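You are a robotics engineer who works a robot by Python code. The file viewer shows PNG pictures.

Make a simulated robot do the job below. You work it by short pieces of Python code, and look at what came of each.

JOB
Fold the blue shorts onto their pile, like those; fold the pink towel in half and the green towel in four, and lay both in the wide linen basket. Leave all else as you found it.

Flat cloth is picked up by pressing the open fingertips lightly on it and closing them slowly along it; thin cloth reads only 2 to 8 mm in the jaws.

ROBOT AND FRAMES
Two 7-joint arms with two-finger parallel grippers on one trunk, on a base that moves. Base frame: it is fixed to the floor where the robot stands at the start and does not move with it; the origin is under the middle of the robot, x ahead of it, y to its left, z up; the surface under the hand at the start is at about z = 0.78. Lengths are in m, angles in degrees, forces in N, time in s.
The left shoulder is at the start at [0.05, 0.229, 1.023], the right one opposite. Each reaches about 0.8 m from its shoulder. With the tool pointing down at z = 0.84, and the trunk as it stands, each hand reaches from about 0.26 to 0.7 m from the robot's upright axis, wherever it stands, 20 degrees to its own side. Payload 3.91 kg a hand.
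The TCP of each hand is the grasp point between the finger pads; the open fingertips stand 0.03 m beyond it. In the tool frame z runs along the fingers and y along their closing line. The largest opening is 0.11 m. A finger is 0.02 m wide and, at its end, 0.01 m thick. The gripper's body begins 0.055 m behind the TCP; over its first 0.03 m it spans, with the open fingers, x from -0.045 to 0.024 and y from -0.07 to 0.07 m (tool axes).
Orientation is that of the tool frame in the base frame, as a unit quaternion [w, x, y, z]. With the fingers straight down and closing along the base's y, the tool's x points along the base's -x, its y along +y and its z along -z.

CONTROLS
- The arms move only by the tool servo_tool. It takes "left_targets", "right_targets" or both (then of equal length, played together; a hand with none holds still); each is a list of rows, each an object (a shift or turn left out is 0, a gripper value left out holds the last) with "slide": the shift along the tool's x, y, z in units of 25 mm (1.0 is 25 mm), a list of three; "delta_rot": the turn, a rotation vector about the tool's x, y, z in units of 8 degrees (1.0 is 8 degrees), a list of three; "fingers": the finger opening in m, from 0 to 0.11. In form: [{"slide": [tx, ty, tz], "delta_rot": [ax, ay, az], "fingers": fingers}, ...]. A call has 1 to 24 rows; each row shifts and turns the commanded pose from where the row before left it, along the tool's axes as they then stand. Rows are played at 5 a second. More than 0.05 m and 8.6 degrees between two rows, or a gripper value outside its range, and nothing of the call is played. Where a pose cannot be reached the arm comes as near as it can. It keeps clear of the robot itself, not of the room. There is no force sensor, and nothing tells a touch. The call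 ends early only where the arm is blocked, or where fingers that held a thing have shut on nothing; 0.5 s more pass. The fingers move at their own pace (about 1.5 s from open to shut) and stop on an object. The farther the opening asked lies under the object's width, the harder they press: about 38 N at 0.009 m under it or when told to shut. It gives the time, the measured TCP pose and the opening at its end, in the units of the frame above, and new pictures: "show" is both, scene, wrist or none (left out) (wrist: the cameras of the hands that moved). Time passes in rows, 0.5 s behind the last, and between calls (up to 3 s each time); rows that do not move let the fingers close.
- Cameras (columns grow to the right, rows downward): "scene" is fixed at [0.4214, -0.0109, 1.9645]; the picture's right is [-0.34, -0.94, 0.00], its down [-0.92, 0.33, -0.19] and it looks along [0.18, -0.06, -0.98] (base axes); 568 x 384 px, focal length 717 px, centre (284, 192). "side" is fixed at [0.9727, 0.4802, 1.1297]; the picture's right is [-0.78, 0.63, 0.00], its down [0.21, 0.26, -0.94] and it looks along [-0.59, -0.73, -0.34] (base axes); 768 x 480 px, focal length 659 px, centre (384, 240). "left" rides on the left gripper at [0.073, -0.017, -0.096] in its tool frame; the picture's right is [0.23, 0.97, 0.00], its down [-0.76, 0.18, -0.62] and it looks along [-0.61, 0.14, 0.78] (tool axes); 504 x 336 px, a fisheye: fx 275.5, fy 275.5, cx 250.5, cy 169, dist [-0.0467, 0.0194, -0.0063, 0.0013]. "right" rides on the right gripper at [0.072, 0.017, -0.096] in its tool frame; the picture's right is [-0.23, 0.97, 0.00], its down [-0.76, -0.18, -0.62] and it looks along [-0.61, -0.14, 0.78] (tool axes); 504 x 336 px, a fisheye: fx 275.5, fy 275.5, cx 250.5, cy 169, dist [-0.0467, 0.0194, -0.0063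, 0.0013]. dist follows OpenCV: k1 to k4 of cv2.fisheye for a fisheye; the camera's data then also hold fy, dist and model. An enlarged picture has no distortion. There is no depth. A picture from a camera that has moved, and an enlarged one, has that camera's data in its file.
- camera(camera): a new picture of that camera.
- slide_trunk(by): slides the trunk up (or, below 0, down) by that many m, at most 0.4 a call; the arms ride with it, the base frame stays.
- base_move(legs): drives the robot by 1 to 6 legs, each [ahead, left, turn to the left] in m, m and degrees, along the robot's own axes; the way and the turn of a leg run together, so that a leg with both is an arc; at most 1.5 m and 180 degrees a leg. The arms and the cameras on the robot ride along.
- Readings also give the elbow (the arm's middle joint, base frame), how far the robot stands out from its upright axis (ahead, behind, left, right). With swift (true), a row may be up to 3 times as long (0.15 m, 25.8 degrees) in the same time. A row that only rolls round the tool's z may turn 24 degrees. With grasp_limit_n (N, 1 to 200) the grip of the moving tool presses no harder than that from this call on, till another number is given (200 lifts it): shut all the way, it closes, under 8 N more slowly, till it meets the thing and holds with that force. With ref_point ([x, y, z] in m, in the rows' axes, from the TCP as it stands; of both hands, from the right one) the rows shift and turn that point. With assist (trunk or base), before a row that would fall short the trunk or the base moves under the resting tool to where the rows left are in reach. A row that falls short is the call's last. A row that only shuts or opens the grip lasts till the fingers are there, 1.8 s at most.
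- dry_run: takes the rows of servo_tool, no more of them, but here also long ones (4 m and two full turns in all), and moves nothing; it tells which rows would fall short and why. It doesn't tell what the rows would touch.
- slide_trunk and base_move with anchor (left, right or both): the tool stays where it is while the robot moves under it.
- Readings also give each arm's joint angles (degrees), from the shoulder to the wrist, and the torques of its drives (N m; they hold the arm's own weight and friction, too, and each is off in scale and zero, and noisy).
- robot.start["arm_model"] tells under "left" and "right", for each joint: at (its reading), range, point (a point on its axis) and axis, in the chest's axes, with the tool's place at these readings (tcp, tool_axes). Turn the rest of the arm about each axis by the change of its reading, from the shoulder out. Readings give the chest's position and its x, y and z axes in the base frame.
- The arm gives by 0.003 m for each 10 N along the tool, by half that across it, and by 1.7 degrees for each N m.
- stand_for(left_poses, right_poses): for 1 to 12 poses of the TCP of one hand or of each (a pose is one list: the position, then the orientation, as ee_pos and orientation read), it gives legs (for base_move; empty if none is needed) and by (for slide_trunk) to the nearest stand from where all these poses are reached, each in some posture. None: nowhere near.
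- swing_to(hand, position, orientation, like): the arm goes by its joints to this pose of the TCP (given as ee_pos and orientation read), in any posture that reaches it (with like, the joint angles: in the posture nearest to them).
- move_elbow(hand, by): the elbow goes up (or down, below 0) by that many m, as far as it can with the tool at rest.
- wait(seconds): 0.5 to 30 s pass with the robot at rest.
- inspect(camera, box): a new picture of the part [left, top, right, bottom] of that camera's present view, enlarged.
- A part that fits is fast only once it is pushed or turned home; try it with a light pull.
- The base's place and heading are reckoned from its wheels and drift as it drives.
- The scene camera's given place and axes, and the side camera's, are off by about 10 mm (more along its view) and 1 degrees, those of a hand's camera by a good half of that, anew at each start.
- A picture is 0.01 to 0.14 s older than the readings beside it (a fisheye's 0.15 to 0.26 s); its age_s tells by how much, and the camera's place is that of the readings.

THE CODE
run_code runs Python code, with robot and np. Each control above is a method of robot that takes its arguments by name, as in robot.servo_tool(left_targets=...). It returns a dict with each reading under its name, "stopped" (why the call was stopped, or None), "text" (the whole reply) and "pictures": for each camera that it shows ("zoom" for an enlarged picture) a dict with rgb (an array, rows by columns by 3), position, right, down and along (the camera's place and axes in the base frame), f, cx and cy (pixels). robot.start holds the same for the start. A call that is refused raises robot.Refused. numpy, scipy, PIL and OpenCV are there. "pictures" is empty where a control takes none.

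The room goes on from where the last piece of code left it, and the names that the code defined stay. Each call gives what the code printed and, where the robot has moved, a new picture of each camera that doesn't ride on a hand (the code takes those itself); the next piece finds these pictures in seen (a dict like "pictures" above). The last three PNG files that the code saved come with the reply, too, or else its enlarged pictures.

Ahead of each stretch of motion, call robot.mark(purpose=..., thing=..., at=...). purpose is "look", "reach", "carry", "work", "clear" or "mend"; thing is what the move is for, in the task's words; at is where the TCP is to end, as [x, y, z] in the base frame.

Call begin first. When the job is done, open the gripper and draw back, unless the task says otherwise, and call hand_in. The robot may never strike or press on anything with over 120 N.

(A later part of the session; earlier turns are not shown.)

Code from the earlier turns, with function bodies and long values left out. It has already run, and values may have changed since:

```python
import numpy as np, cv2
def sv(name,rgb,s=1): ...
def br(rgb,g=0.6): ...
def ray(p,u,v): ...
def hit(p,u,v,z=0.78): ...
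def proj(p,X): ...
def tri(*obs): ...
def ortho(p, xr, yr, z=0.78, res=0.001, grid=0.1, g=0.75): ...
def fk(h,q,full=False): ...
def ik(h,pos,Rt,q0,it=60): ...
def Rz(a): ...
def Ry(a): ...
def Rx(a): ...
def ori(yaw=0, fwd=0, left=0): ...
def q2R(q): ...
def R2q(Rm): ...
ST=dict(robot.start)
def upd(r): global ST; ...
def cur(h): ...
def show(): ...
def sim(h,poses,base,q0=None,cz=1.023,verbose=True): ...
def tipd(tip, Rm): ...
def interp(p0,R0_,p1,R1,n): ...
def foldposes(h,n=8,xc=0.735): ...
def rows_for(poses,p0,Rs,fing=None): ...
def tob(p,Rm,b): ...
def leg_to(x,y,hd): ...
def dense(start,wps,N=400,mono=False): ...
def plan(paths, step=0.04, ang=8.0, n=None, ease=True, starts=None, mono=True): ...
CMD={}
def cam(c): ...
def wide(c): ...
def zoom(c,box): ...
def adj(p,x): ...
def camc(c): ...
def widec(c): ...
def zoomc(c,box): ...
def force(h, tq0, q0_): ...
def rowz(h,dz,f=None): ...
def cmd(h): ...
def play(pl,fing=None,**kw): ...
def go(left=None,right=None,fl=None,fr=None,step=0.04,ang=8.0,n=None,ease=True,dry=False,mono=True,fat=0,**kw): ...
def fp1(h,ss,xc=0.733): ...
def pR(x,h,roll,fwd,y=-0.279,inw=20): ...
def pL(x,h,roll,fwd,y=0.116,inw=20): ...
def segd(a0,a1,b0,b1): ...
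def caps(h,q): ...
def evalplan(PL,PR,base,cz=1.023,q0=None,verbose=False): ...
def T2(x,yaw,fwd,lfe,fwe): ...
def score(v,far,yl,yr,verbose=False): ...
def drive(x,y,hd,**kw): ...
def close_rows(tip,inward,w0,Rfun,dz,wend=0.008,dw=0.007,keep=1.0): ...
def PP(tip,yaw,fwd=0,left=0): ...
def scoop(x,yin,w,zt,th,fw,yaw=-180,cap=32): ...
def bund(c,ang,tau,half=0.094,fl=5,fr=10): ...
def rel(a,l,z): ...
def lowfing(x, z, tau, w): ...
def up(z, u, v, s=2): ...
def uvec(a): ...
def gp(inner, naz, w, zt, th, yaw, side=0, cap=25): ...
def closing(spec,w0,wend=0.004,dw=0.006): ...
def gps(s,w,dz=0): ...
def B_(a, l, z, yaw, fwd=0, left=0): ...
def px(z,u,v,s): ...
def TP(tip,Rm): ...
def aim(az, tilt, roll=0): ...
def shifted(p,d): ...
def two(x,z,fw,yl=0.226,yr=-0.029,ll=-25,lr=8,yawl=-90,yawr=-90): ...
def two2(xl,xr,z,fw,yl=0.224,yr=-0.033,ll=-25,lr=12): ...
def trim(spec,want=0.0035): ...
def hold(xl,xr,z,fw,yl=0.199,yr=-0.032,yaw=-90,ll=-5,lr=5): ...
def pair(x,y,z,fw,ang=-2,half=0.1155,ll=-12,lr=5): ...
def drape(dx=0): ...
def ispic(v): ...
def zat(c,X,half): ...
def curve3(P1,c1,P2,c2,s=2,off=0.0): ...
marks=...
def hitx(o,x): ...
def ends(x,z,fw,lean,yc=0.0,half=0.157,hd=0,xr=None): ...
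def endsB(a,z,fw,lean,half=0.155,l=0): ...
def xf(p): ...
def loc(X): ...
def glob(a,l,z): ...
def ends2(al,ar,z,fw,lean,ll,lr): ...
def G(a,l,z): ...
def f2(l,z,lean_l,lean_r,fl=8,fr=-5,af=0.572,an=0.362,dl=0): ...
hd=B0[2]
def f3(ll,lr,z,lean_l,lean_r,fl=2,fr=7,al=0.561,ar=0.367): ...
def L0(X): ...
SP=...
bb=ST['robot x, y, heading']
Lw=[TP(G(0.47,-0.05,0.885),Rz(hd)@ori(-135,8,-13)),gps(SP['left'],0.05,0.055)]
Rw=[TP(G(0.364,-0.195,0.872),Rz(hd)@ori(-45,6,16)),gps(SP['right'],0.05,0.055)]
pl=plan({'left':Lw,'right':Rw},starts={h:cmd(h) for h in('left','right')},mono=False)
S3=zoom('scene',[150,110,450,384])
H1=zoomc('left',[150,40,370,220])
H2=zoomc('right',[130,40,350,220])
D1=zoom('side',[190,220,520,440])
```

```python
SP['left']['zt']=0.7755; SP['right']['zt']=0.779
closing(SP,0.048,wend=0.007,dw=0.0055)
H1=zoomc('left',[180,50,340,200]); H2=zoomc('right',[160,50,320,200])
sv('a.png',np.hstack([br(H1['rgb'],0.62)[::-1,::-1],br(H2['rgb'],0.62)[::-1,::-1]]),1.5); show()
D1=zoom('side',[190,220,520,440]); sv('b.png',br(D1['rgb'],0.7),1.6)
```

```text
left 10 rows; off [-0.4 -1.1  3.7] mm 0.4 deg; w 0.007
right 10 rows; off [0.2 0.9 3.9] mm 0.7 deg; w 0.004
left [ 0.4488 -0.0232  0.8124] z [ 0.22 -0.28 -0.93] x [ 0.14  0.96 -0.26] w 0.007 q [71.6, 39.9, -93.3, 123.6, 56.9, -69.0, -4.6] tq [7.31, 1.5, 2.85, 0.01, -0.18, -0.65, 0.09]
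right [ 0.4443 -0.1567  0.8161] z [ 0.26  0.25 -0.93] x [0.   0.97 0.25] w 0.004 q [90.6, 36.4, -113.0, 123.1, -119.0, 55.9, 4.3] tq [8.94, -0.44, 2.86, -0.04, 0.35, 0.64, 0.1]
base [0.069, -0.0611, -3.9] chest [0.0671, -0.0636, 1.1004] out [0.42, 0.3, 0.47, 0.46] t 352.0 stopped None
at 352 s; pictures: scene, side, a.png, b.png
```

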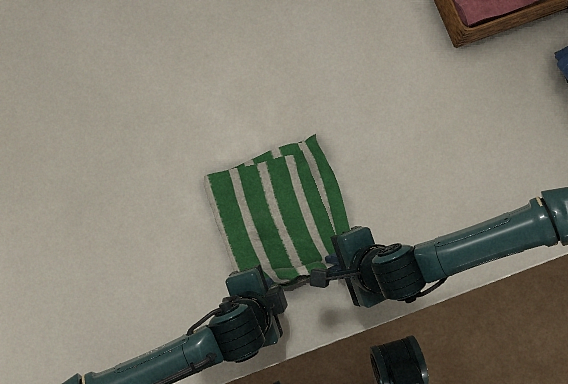

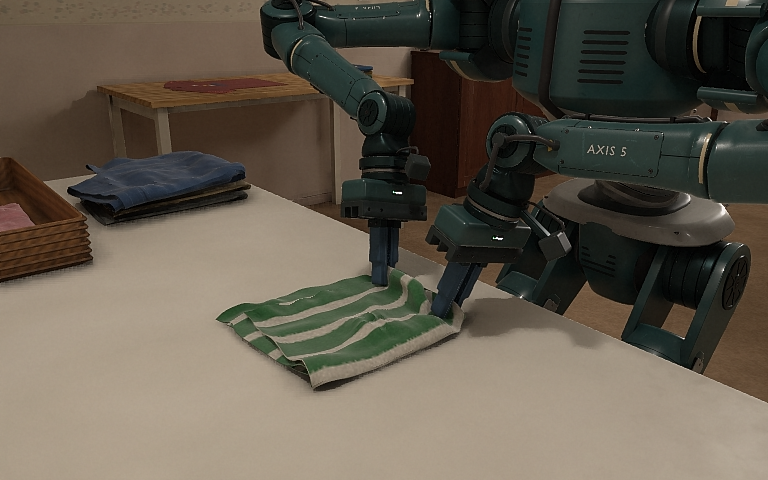

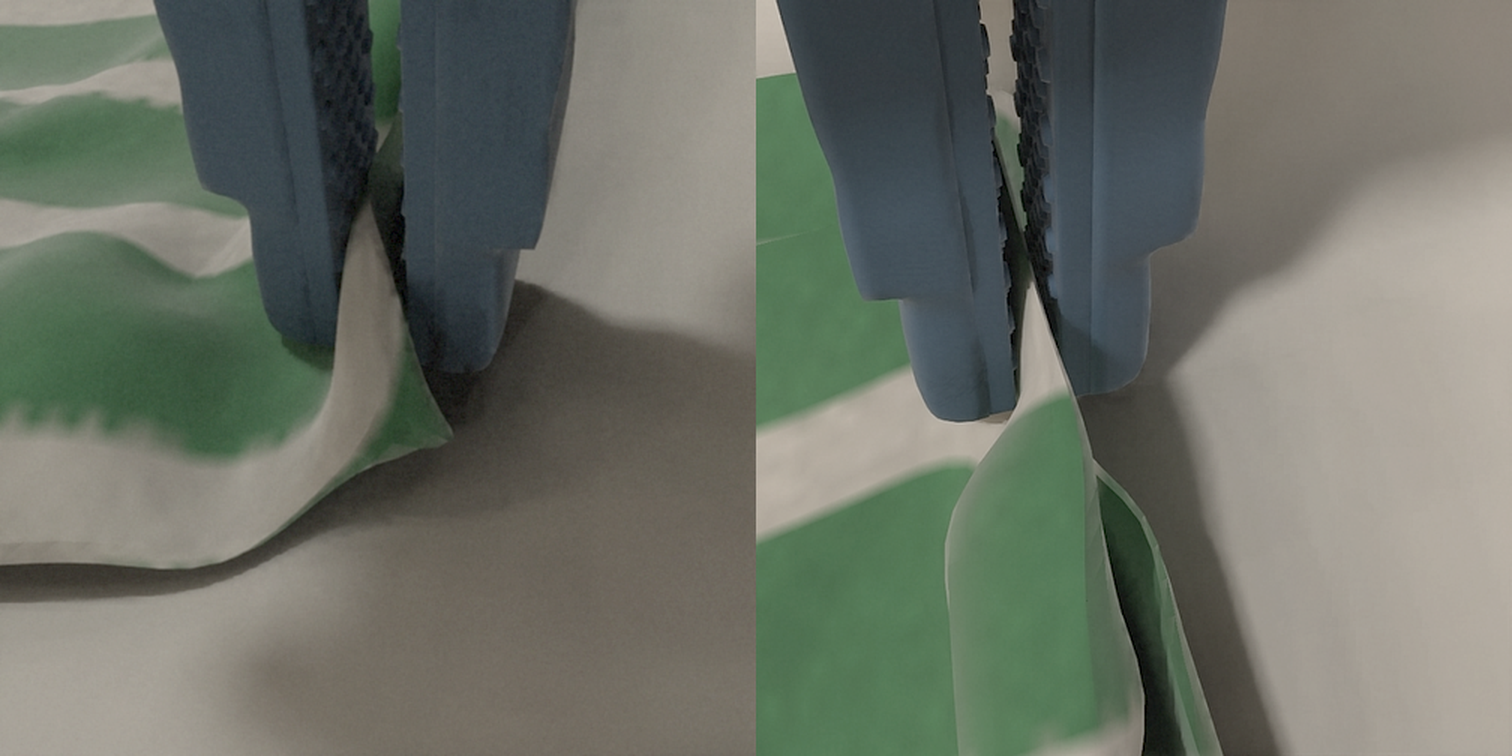

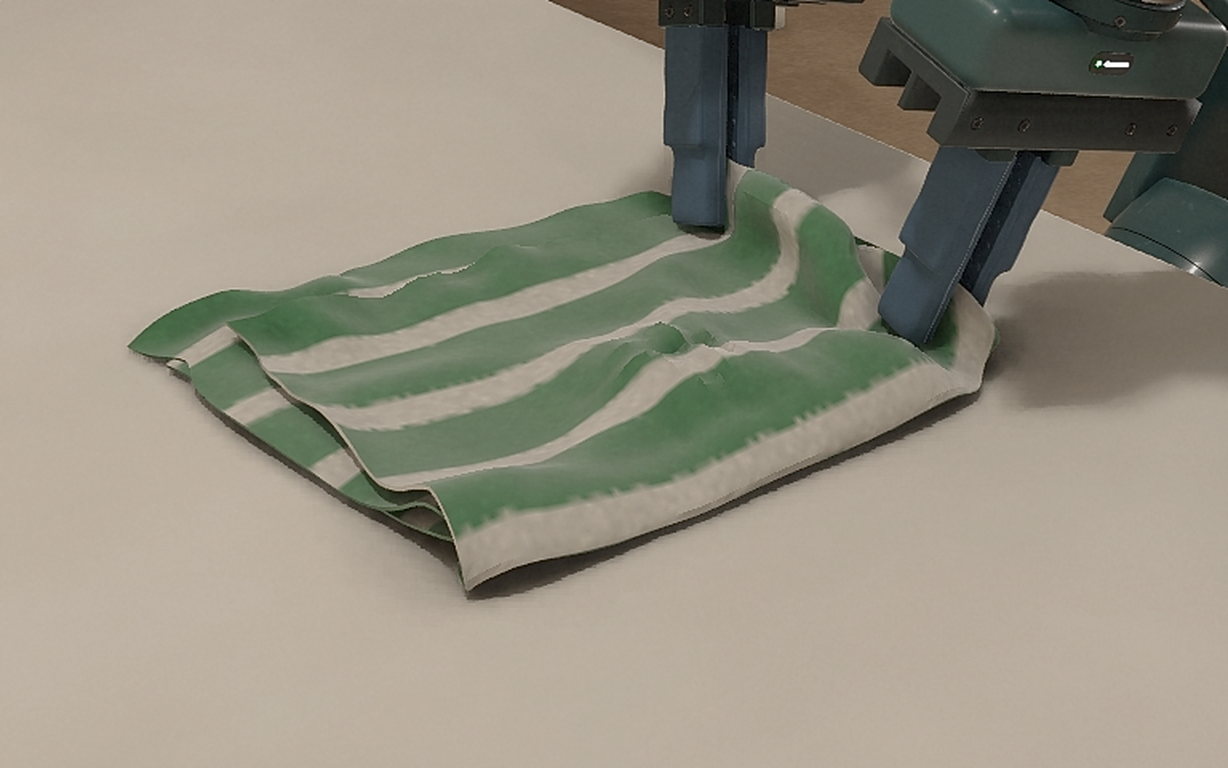

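```python
def pg(a,z,fw,lc=-0.093,half=0.061,lean=15):
    return TP(G(a,lc+half,z),Rz(hd)@ori(-90,fw,-lean)),TP(G(a,lc-half,z),Rz(hd)@ori(-90,fw,lean))
W=[pg(0.392,0.82,15),pg(0.44,0.91,18),pg(0.52,1.01,26),pg(0.57,1.15,38)]
PL=[w[0] for w in W];PR=[w[1] for w in W]
print(evalplan(PL,PR,ST['robot x, y, heading'],cz=1.10))
if go(PL,PR,dry=True):
    robot.mark(purpose='carry',thing='green towel',at=[0.75,-0.68,0.84])
    go(PL,PR,step=0.028,mono=False); show()
    D1=zoom('side',[150,0,500,260]); sv('a.png',br(D1['rgb'],0.7),1.6)
    A=widec('left');Bw=widec('right')
    sv('b.png',np.hstack([br(A['rgb'],0.7)[::-1,::-1],br(Bw['rgb'],0.7)[::-1,::-1]]),1.5)
    S5=zoom('scene',[420,0,568,100]); sv('c.png',br(S5['rgb'],0.7),2)
```

```text
(np.float64(0.0), np.float64(0.032), np.float64(0.162), 18)
12 rows: every row is in reach
left 17 rows; off [ 0.2 -0.5  0.4] mm 0.2 deg; w 0.0032
right 17 rows; off [-0.8 -0.2 -0.2] mm 0.2 deg; w 0.0035
left [ 0.6251 -0.0354  1.1731] z [ 0.59 -0.29 -0.75] x [ 0.16  0.96 -0.24] w 0.0032 q [106.2, 27.9, -72.0, 90.3, 77.4, -84.5, -27.1] tq [12.02, 0.36, 5.06, -0.84, -0.52, 0.58, 0.06]
right [ 0.6139 -0.1711  1.1725] z [ 0.62  0.2  -0.76] x [-0.01  0.97  0.24] w 0.0035 q [120.6, 30.0, -91.9, 90.7, -90.3, 72.0, -25.1] tq [14.7, -0.79, 7.57, -3.3, -0.53, -0.46, 0.09]
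base [0.069, -0.0611, -3.9] chest [0.0681, -0.0637, 1.1003] out [0.58, 0.3, 0.42, 0.43] t 355.9 stopped None
at 359 s; pictures: scene, side, a.png, b.png, c.png
```

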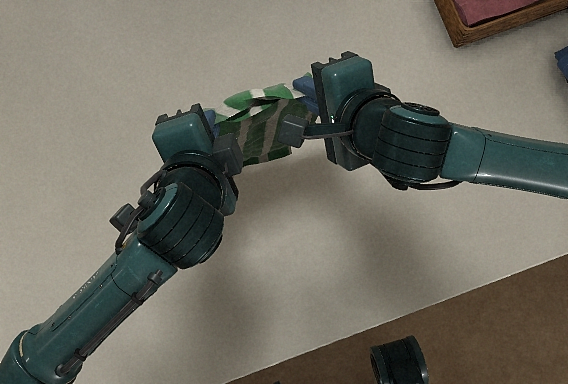

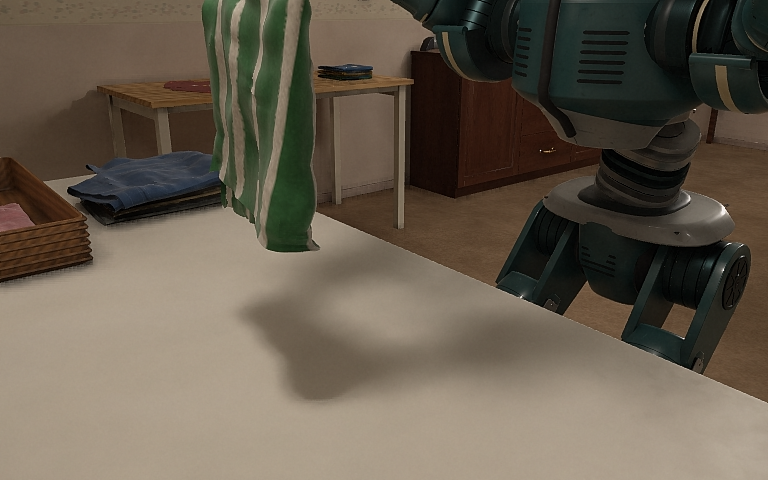

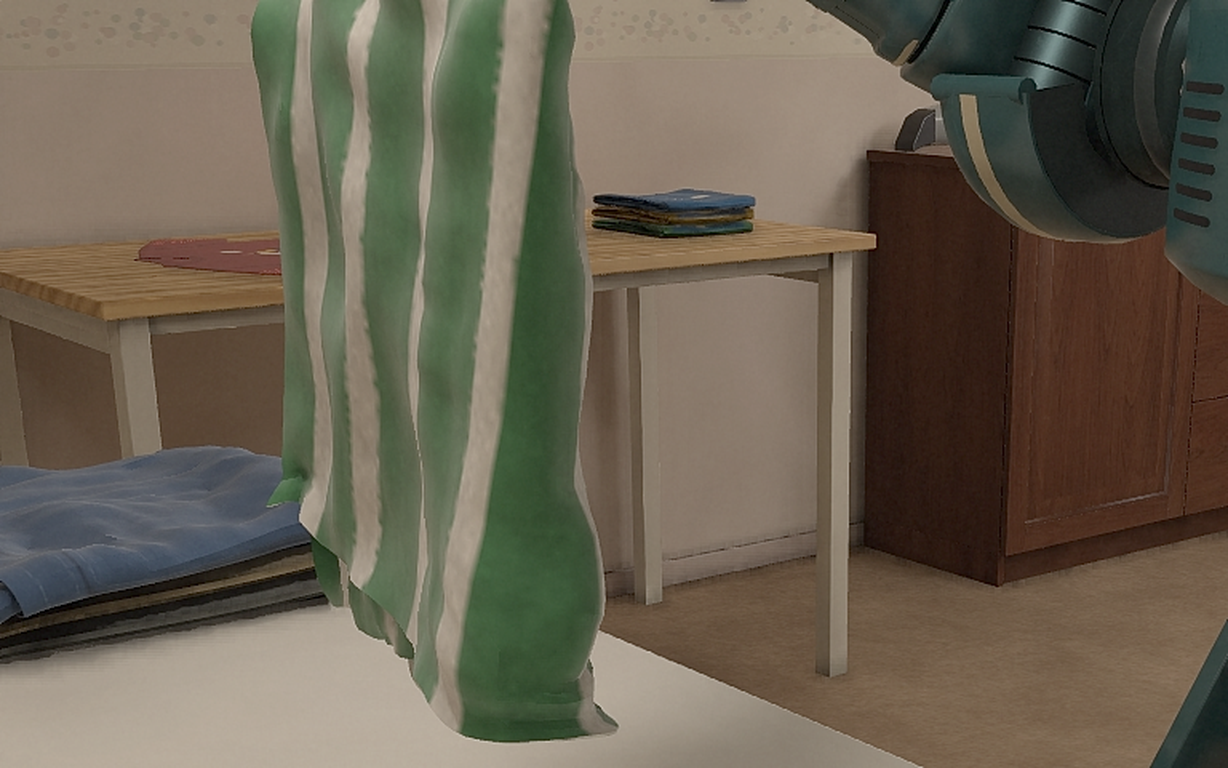

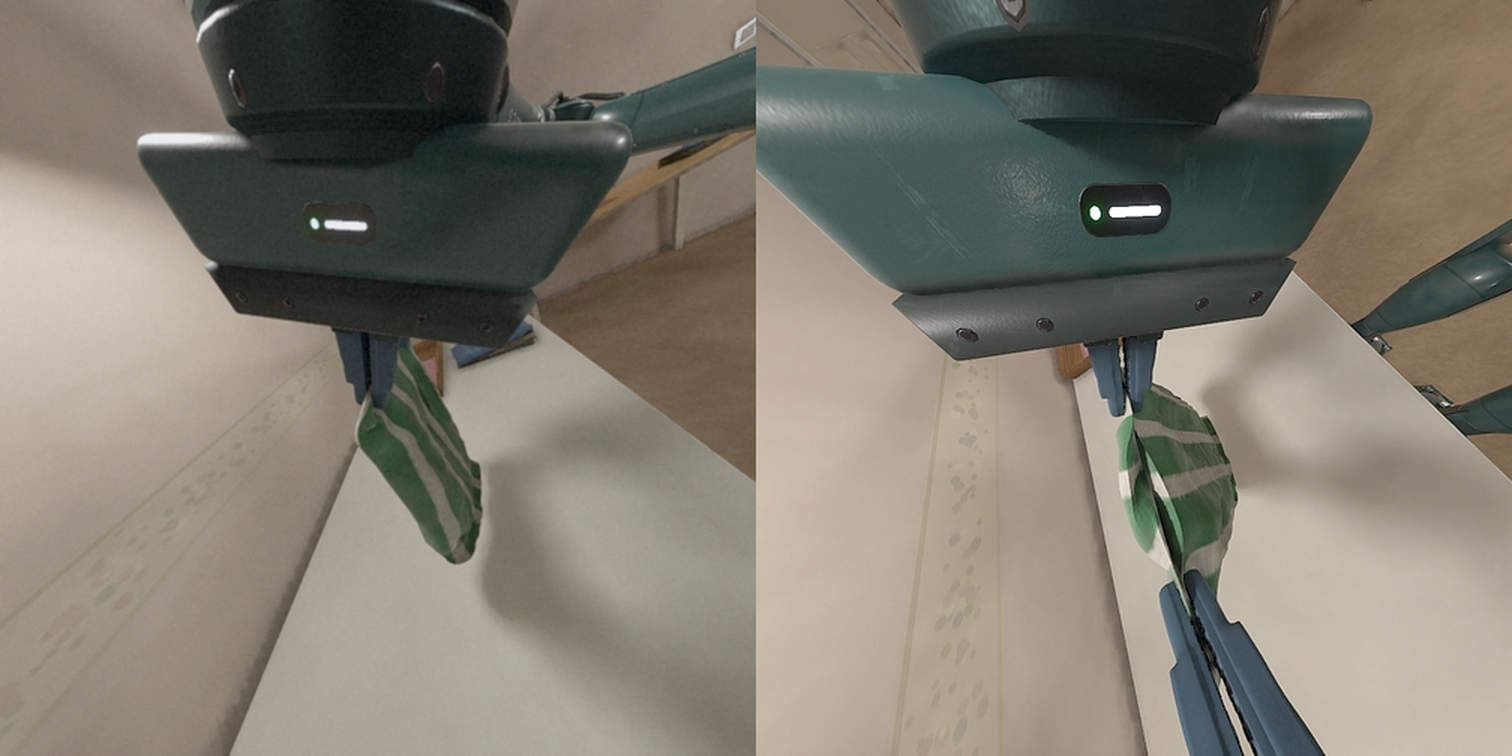

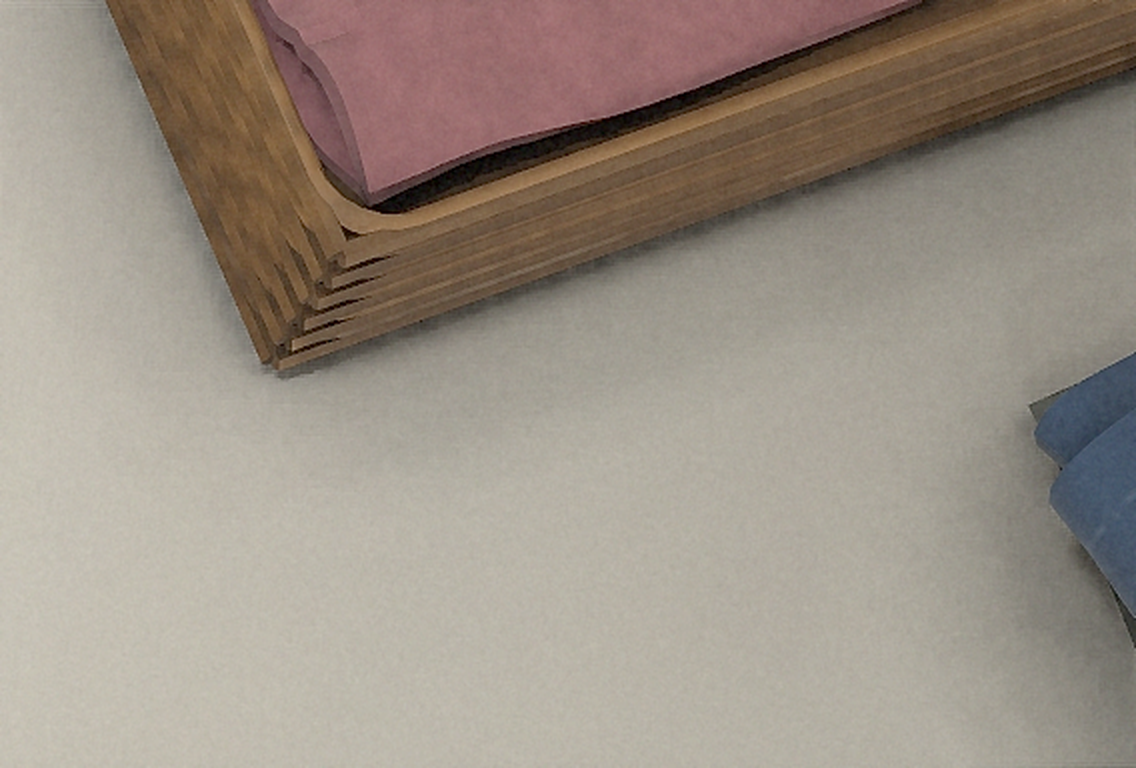

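```python
c_rim=hit(*px(xf(S5),335,245,2),z=0.833); c_bot=hit(*px(xf(S5),272,368,2),z=0.78); c2=hit(*px(xf(S5),1135,72,2),z=0.78)
print(L0(c_rim),L0(c_bot),L0(c2))
hb=np.degrees(np.arctan2(*(c_bot-c2)[1::-1]))-90; print('basket heading',hb)
tgt=c_rim[:2]-(Rz(-4.4)@np.array([0.578,0.178,0]))[:2]; print(tgt,L0([tgt[0],tgt[1],0]),leg_to(tgt[0],tgt[1],-4.4))
```

```text
[ 0.6664 -0.4888  0.833 ] [ 0.6606 -0.4849  0.78  ] [ 0.6574 -0.6999  0.78  ]
basket heading -5.165293278825956
[ 0.11449744 -0.6393171 ] [ 0.0881 -0.6658  0.    ] [0.08722274624062586, -0.5734102842437216, -0.5]
at 359 s; pictures: none, as the robot has not moved
```

```python
r=upd(robot.base_move(legs=[[0.085,-0.572,0.0]])); CMD.clear(); print(r['stopped']); show(); print(L0([*ST['robot x, y, heading'][:2],0]))
A=widec('left');Bw=widec('right')
sv('a.png',np.hstack([br(A['rgb'],0.7)[::-1,::-1],br(Bw['rgb'],0.7)[::-1,::-1]]),1.5)
def orthoB(p,ar,lr,z,res=0.001,grid=0.05):
    b=np.array(ST['robot x, y, heading']); q=dict(p); Rm=Rz(-b[2]); q['position']=Rm@(np.array(p['position'])-[b[0],b[1],0])
    for k in('right','down','along'): q[k]=Rm@np.array(p[k])
    return ortho(q,ar,lr,z=z,res=res,grid=grid)
sv('b.png',np.hstack([orthoB(A,(0.15,1.0),(-0.4,0.3),0.833),orthoB(Bw,(0.15,1.0),(-0.4,0.3),0.833)]))
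sv('c.png',np.hstack([orthoB(A,(0.15,1.0),(-0.4,0.3),0.795),orthoB(Bw,(0.15,1.0),(-0.4,0.3),0.795)]))
```

```text
None
left [ 0.6731 -0.6012  1.1724] z [ 0.59 -0.29 -0.75] x [ 0.16  0.96 -0.24] w 0.0032 q [106.2, 28.0, -72.0, 90.5, 77.4, -84.5, -27.0] tq [12.21, -0.2, 5.2, -0.93, -0.49, 0.44, 0.07]
right [ 0.663  -0.7379  1.1727] z [ 0.62  0.2  -0.76] x [-0.01  0.97  0.24] w 0.0035 q [120.5, 30.0, -91.9, 90.6, -90.2, 72.0, -25.2] tq [14.66, -0.93, 7.59, -3.25, -0.53, -0.45, 0.06]
base [0.1141, -0.6297, -3.7] chest [0.1169, -0.6297, 1.1007] out [0.58, 0.3, 0.42, 0.43] t 364.0 stopped None
[ 0.0869 -0.6562  0.    ]
at 364 s; pictures: scene, side, a.png, b.png, c.png
```

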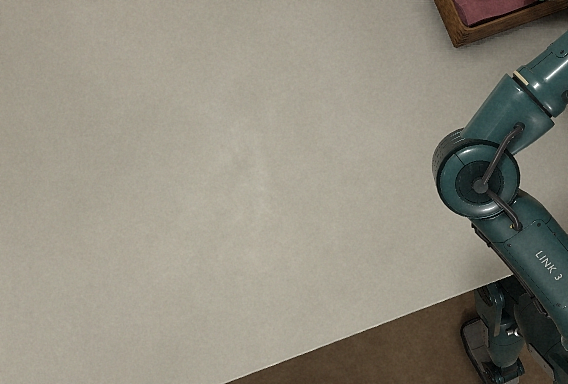

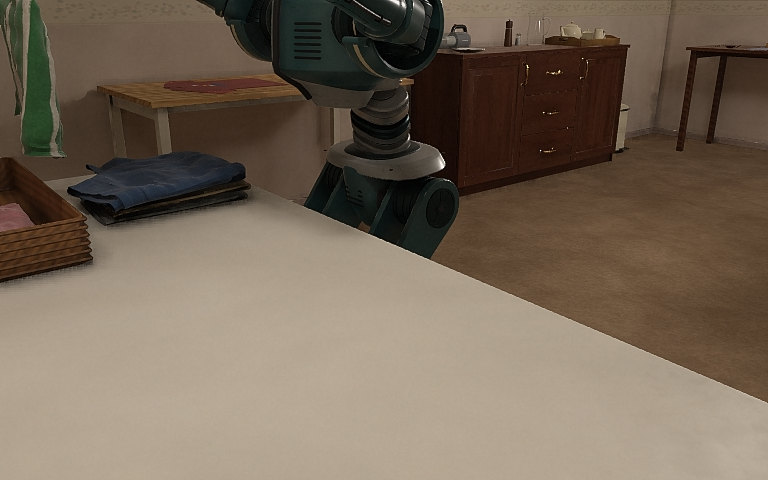

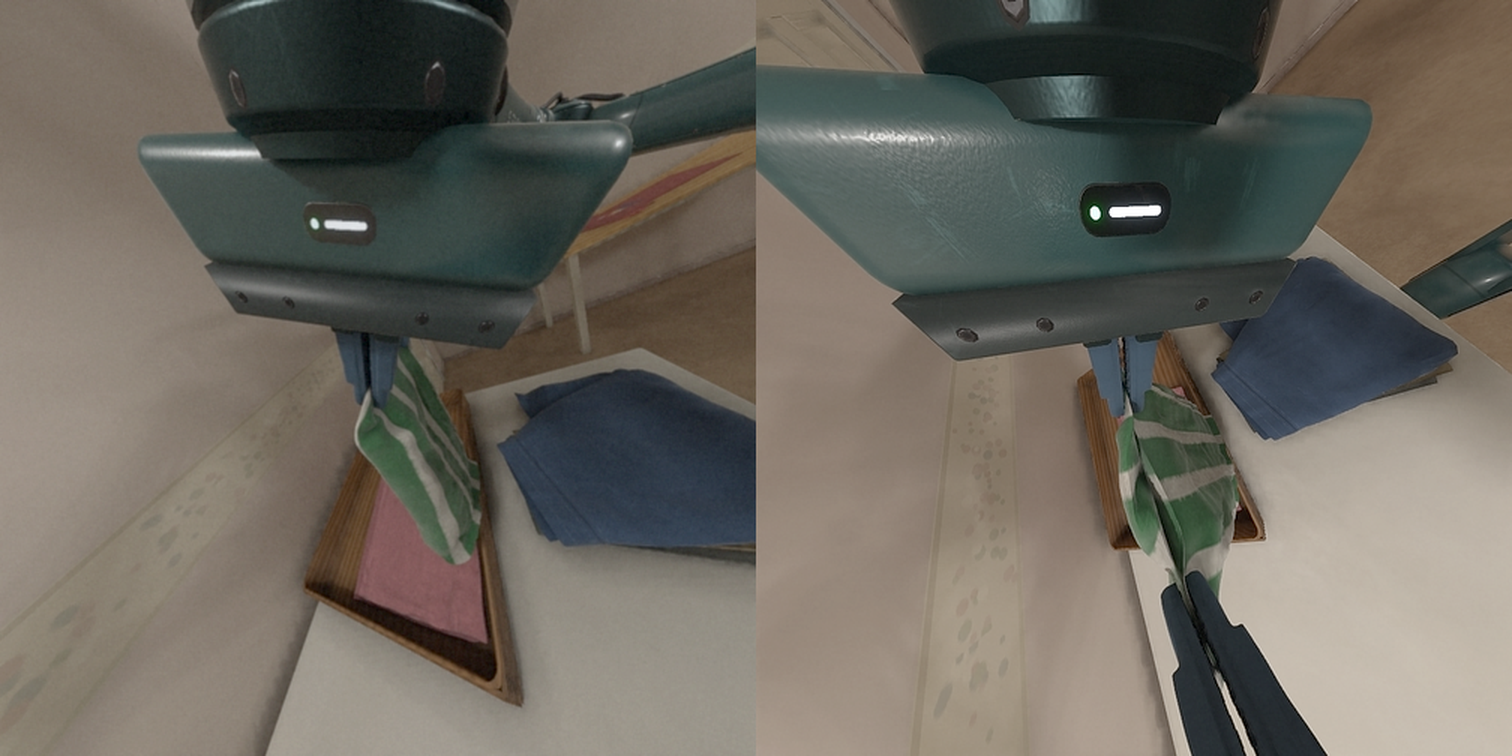

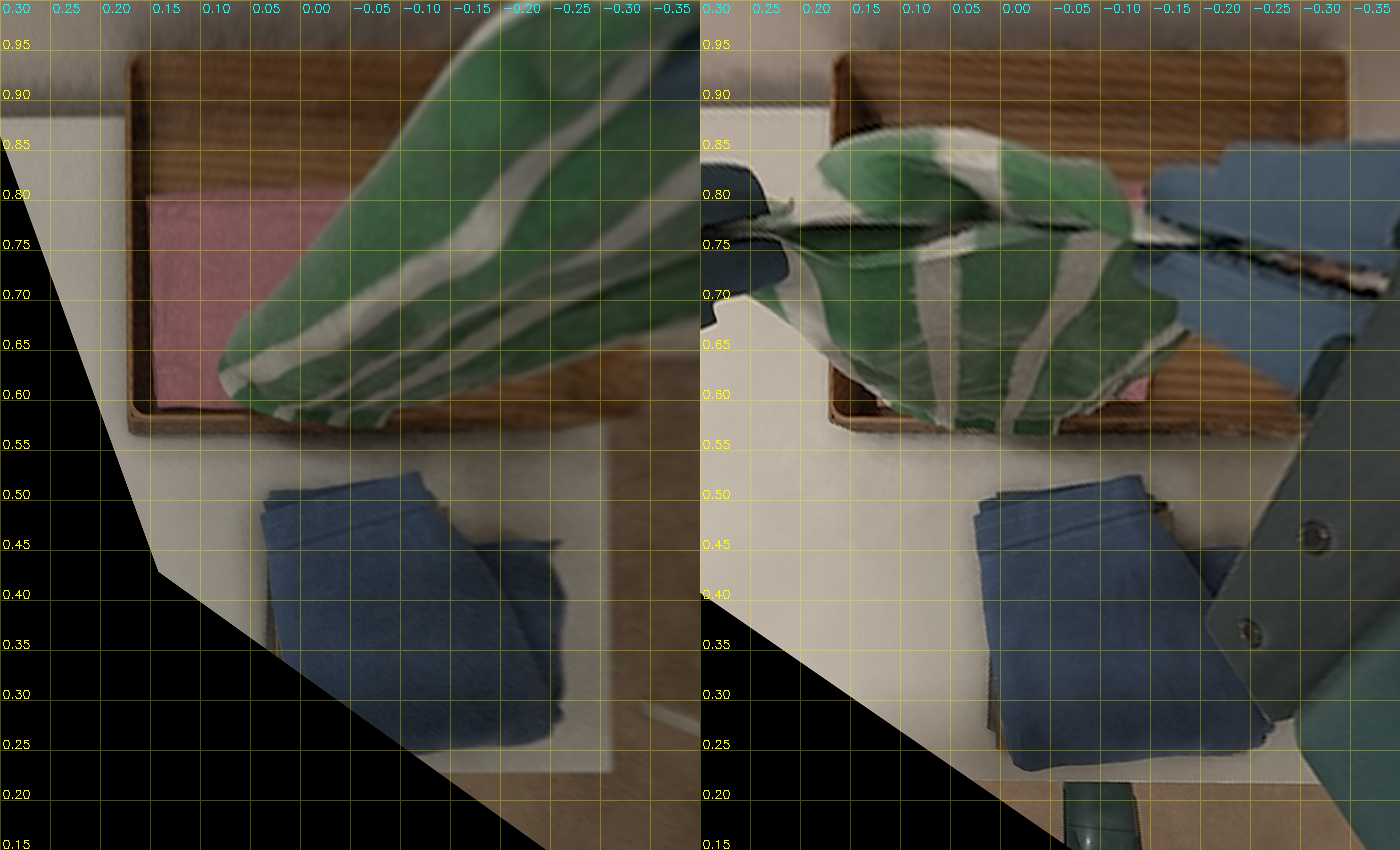

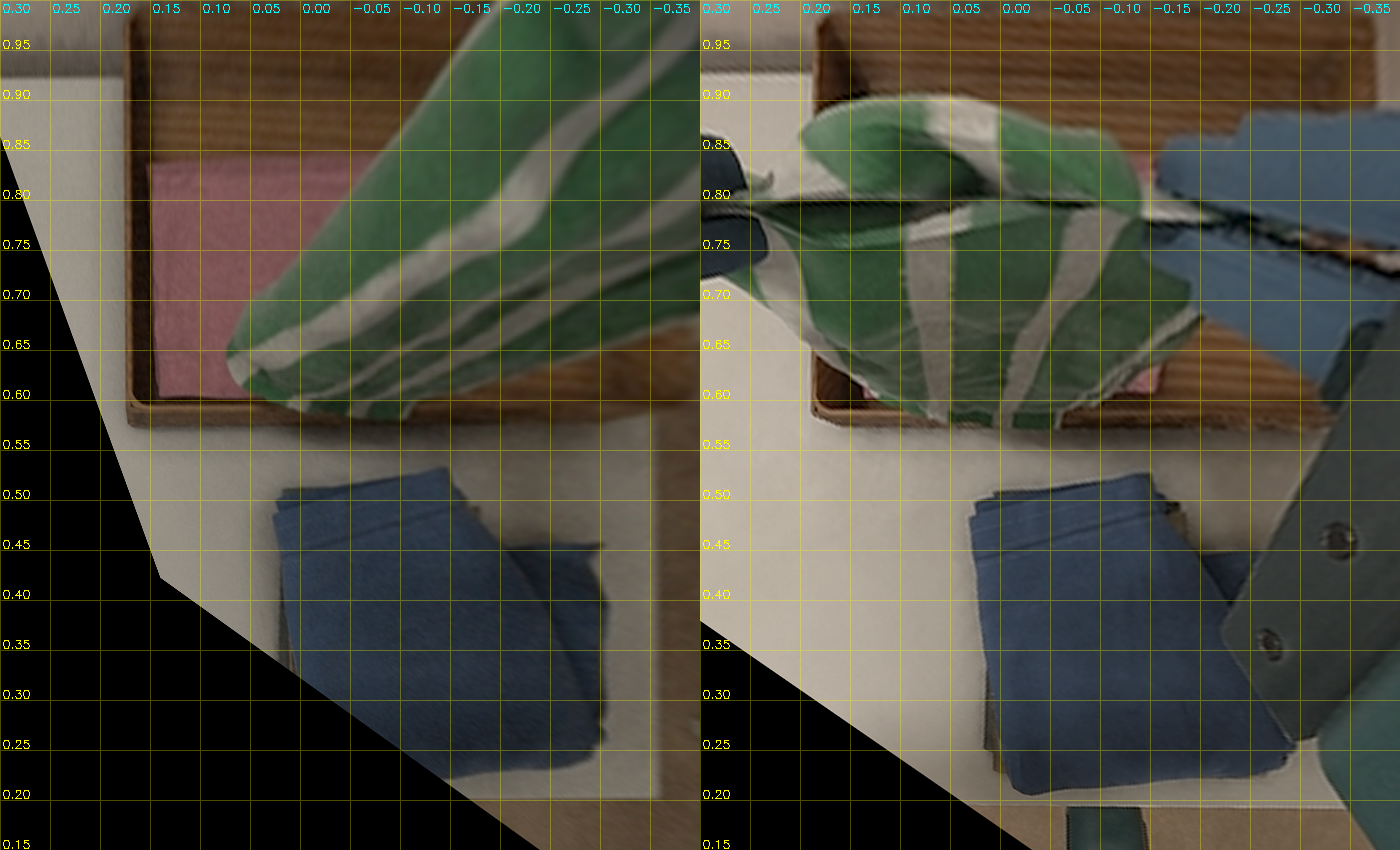

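```python
B0=list(ST['robot x, y, heading']); hd=B0[2]
def pb(a,z,fw,lean=15): return pg(a,z,fw,lc=-0.008,lean=lean)
W=[pb(0.755,1.115,57),pb(0.848,1.045,70),pb(0.846,1.008,69),pb(0.808,0.988,62),pb(0.74,0.928,46),pb(0.678,0.864,28),pb(0.648,0.832,19)]
PL=[w[0] for w in W];PR=[w[1] for w in W]
e=evalplan(PL,PR,B0,cz=1.10,verbose=True); print(e)
if go(PL,PR,dry=True) and e[1]>0.02 and e[0]<0.004:
    go(PL[:2],PR[:2],step=0.025,mono=False)
    A=widec('left');Bw=widec('right'); show()
    sv('a.png',np.hstack([br(A['rgb'],0.7)[::-1,::-1],br(Bw['rgb'],0.7)[::-1,::-1]]),1.5)
```

```text
left [ 0.847 -0.617  1.13 ] [ 97.  14. -75.  58.  56. -56. -41.] 0.0 0.0
right [ 0.838 -0.752  1.13 ] [ 106.   17.  -94.   59. -110.   47.  -37.] 0.0 0.0
left [ 0.936 -0.624  1.054] [ 89.  -4. -75.  18.  53. -24. -54.] 0.0 0.0
right [ 0.928 -0.757  1.054] [  92.    0.  -95.   23. -113.   21.  -47.] 0.0 0.0
left [ 0.935 -0.624  1.018] [ 86.  -3. -76.  19.  50. -22. -51.] 0.0 0.0
right [ 0.926 -0.757  1.018] [  90.    1.  -97.   24. -117.   19.  -43.] 0.0 0.0
left [ 0.898 -0.621  1.001] [ 84.   8. -77.  44.  44. -36. -39.] 0.0 0.0
right [ 0.889 -0.755  1.001] [  92.   11.  -99.   46. -123.   29.  -30.] 0.0 0.0
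left [ 0.835 -0.616  0.948] [ 80.  15. -76.  60.  53. -52. -40.] 0.0 0.0
right [ 0.826 -0.752  0.948] [  91.   18.  -98.   61. -113.   42.  -34.] 0.0 0.0
left [ 0.781 -0.612  0.89 ] [ 77.  17. -76.  63.  65. -63. -44.] 0.0 0.0
right [ 0.772 -0.749  0.89 ] [ 88.  20. -96.  64. -99.  53. -42.] 0.0 0.0
left [ 0.755 -0.61   0.859] [ 75.  16. -75.  61.  71. -68. -47.] 0.0 0.0
right [ 0.746 -0.747  0.859] [ 85.  20. -94.  63. -94.  58. -46.] 0.0 0.0
(np.float64(0.0), np.float64(0.023), np.float64(0.216), 16)
17 rows: every row is in reach
left 14 rows; off [ 0.1  0.7 -0.3] mm 0.1 deg; w 0.0032
right 14 rows; off [-0.3  0.9 -0.6] mm 0.3 deg; w 0.0035
left [ 0.9365 -0.6231  1.0542] z [ 0.91 -0.26 -0.31] x [ 0.2   0.96 -0.2 ] w 0.0032 q [89.0, -0.5, -78.4, 24.4, 50.0, -25.4, -47.4] tq [16.89, -0.63, 2.96, 0.9, -0.15, 1.11, 0.0]
right [ 0.9274 -0.7565  1.0539] z [ 0.94  0.14 -0.32] x [-0.08  0.98  0.2 ] w 0.0035 q [92.9, 1.1, -96.8, 25.6, -114.2, 21.5, -44.6] tq [20.92, 0.22, 4.37, -1.18, -0.23, -0.74, 0.11]
base [0.1142, -0.6297, -3.7] chest [0.1167, -0.6295, 1.0997] out [0.85, 0.3, 0.3, 0.3] t 367.6 stopped None
at 369 s; pictures: scene, side, a.png
```

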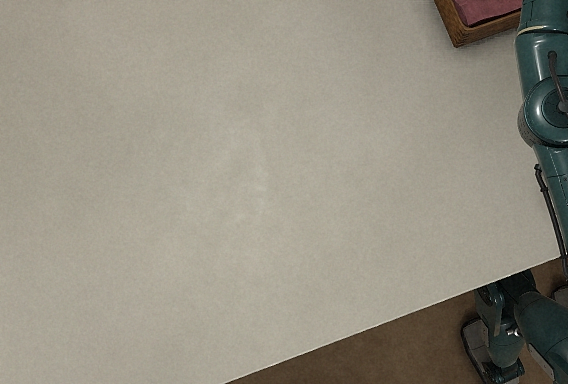

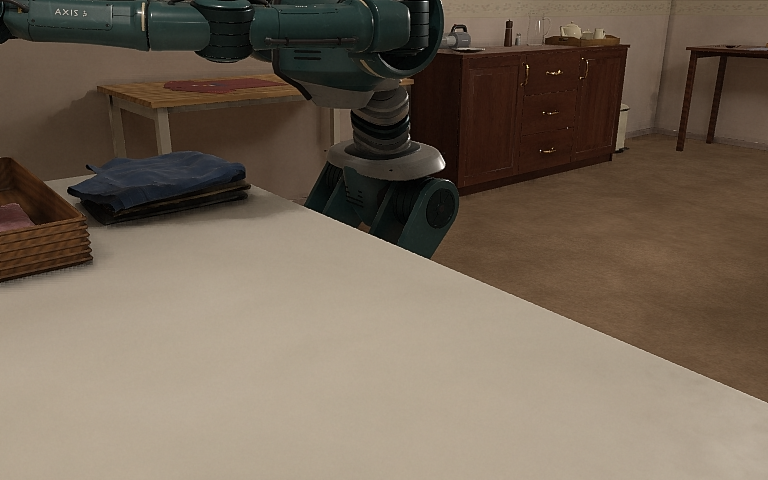

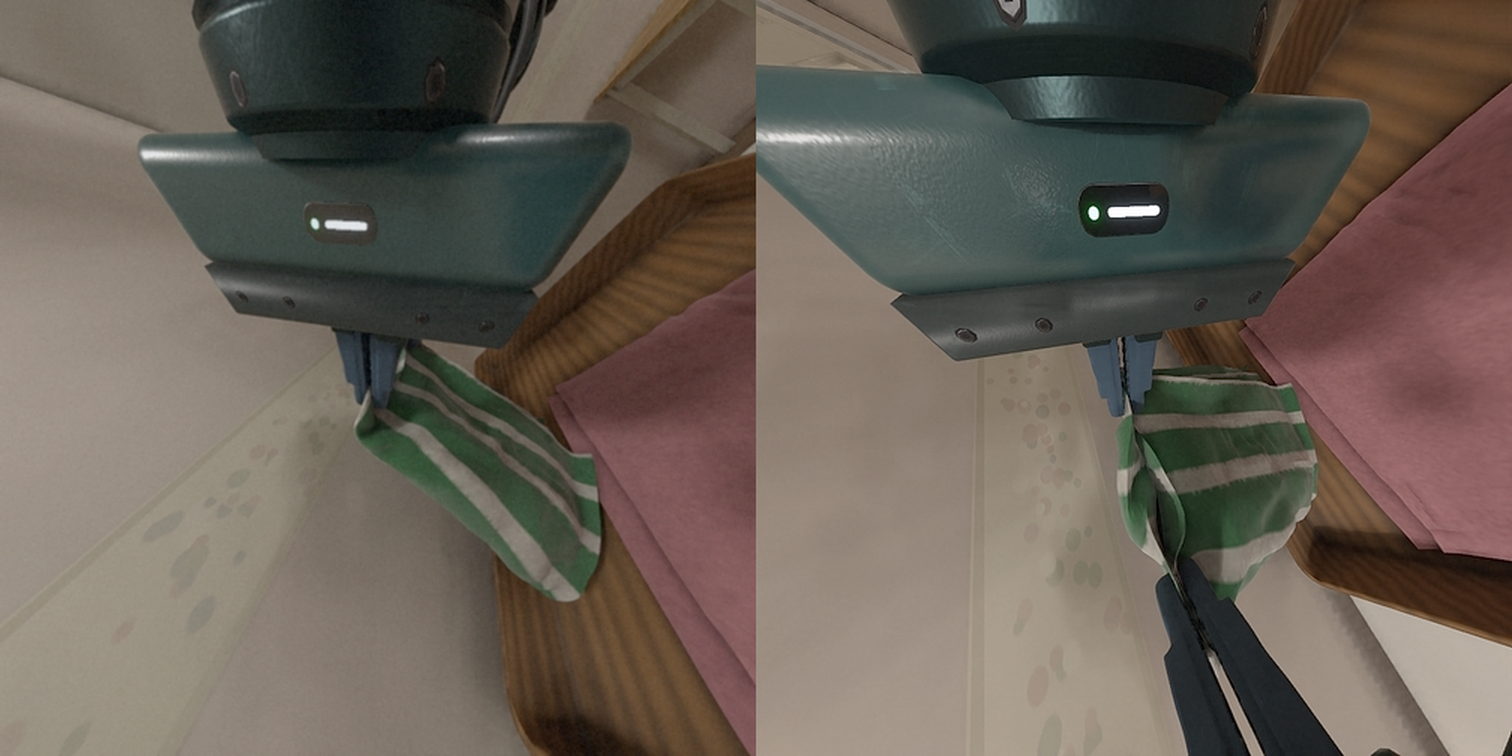

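```python
A=widec('left');Bw=widec('right')
sv('a.png',np.hstack([br(A['rgb'],0.7)[::-1,::-1][250:440,280:470],br(Bw['rgb'],0.7)[::-1,::-1][210:400,230:420]]),4)
for h,P in(('left',A),('right',Bw)): print(L0(P['position']))
```

```text
[0.7345 0.15   1.0496]
[ 0.7274 -0.0259  1.1066]
at 369 s; pictures: a.png
```

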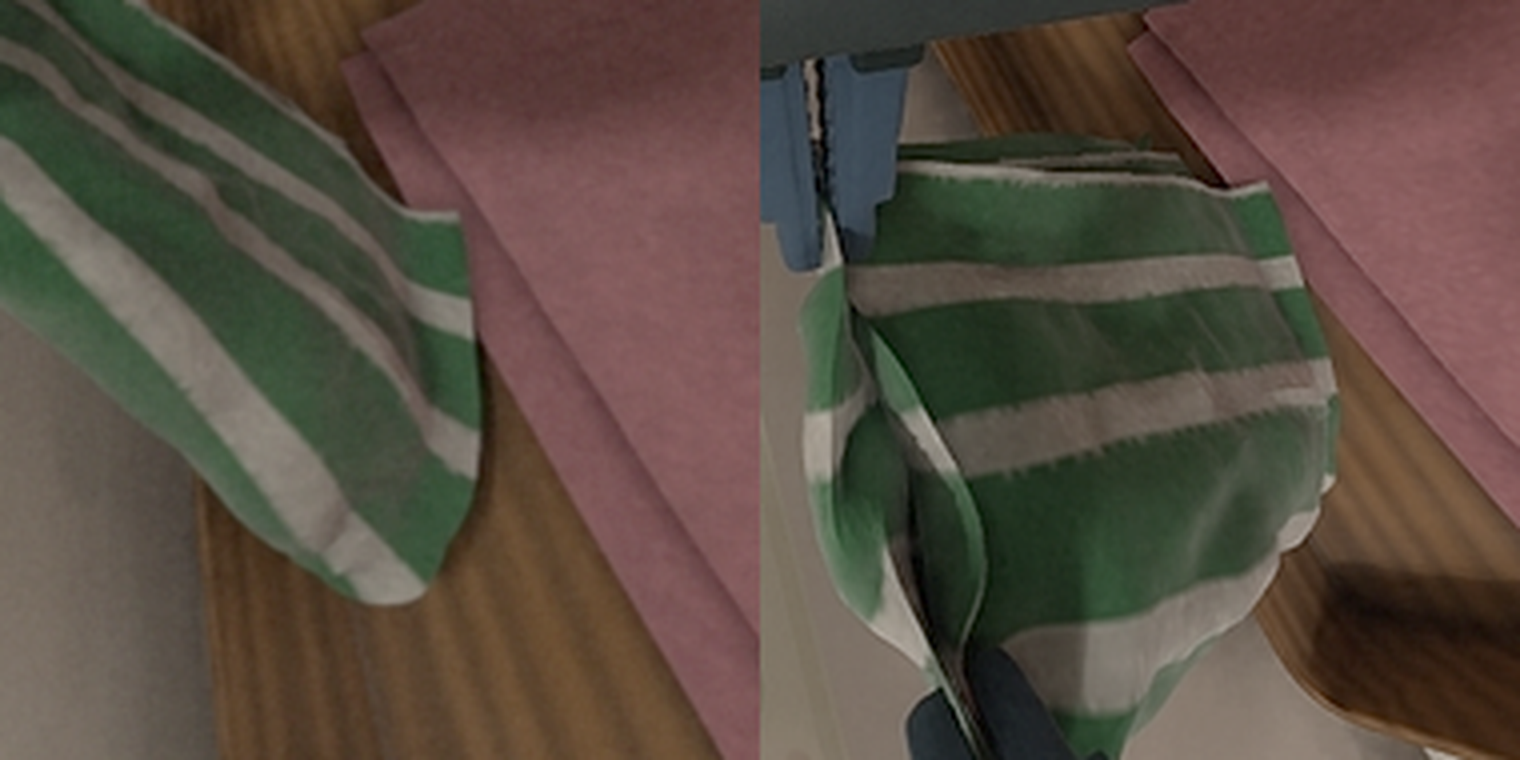

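```python
def cl(u,v): return up(A,280+u/4,250+v/4,1)
def cr(u,v): return up(Bw,230+(u-760)/4,210+v/4,1)
for nm,a_,b_ in[('tip corner',(458,212),(1268,181)),('crease',(400,205),(1228,190)),('s7a',(470,300),(1295,255)),('s7b',(473,335),(1303,287)),('s6',(478,432),(1328,358)),('s5',(425,597),(1315,513)),('pink corner',(340,63),(1127,48))]:
    X,res=tri(cl(*a_),cr(*b_)); print(nm,L0(X),res)
```

```text
tip corner [ 0.8467 -0.0461  0.7707] [0.0002 0.0002]
crease [ 0.8624 -0.0506  0.7796] [0.0002 0.0002]
s7a [ 0.8576 -0.0064  0.7754] [0.0004 0.0004]
s7b [0.8612 0.0089 0.7805] [0.0015 0.0015]
s6 [0.8707 0.0425 0.7865] [0.0013 0.0013]
s5 [0.893  0.0954 0.822 ] [0.0093 0.0093]
pink corner [ 0.8612 -0.1622  0.7688] [0.0008 0.0008]
at 369 s; pictures: none, as the robot has not moved
```

```python
W=[pb(0.812,1.034,63),pb(0.742,0.958,47),pb(0.678,0.882,30),pb(0.642,0.836,19)]
PL=[w[0] for w in W];PR=[w[1] for w in W]
if go(PL,PR,dry=True):
    go(PL,PR,step=0.02,mono=False); show()
    A=widec('left');Bw=widec('right')
    a1=zoomc('left',[170,20,450,240]); b1=zoomc('right',[150,20,430,240])
    sv('a.png',np.hstack([br(a1['rgb'],0.7)[::-1,::-1],br(b1['rgb'],0.7)[::-1,::-1]]),1.5)
    sv('b.png',np.hstack([orthoB(A,(0.5,1.0),(-0.25,0.25),0.805,res=0.0007),orthoB(Bw,(0.5,1.0),(-0.25,0.25),0.805,res=0.0007)]))
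```

```text
9 rows: every row is in reach
left 16 rows; off [ 0.4  0.  -0.1] mm 0.3 deg; w 0.0032
right 16 rows; off [0.4 0.5 0.2] mm 0.2 deg; w 0.0035
left [ 0.7494 -0.61    0.8633] z [ 0.31 -0.28 -0.91] x [ 0.1   0.96 -0.26] w 0.0032 q [77.9, 19.1, -80.7, 65.4, 74.1, -65.8, -43.4] tq [14.32, -0.46, 4.9, 1.0, -0.07, 0.35, 0.09]
right [ 0.7406 -0.7465  0.8636] z [ 0.34  0.24 -0.91] x [0.02 0.97 0.26] w 0.0035 q [87.7, 20.3, -98.7, 65.5, -90.9, 56.4, -44.2] tq [17.06, -0.93, 7.36, -0.91, 0.06, -0.27, 0.03]
base [0.1142, -0.6297, -3.7] chest [0.1166, -0.6292, 1.1003] out [0.67, 0.3, 0.38, 0.38] t 372.4 stopped None
at 375 s; pictures: scene, side, a.png, b.png
```

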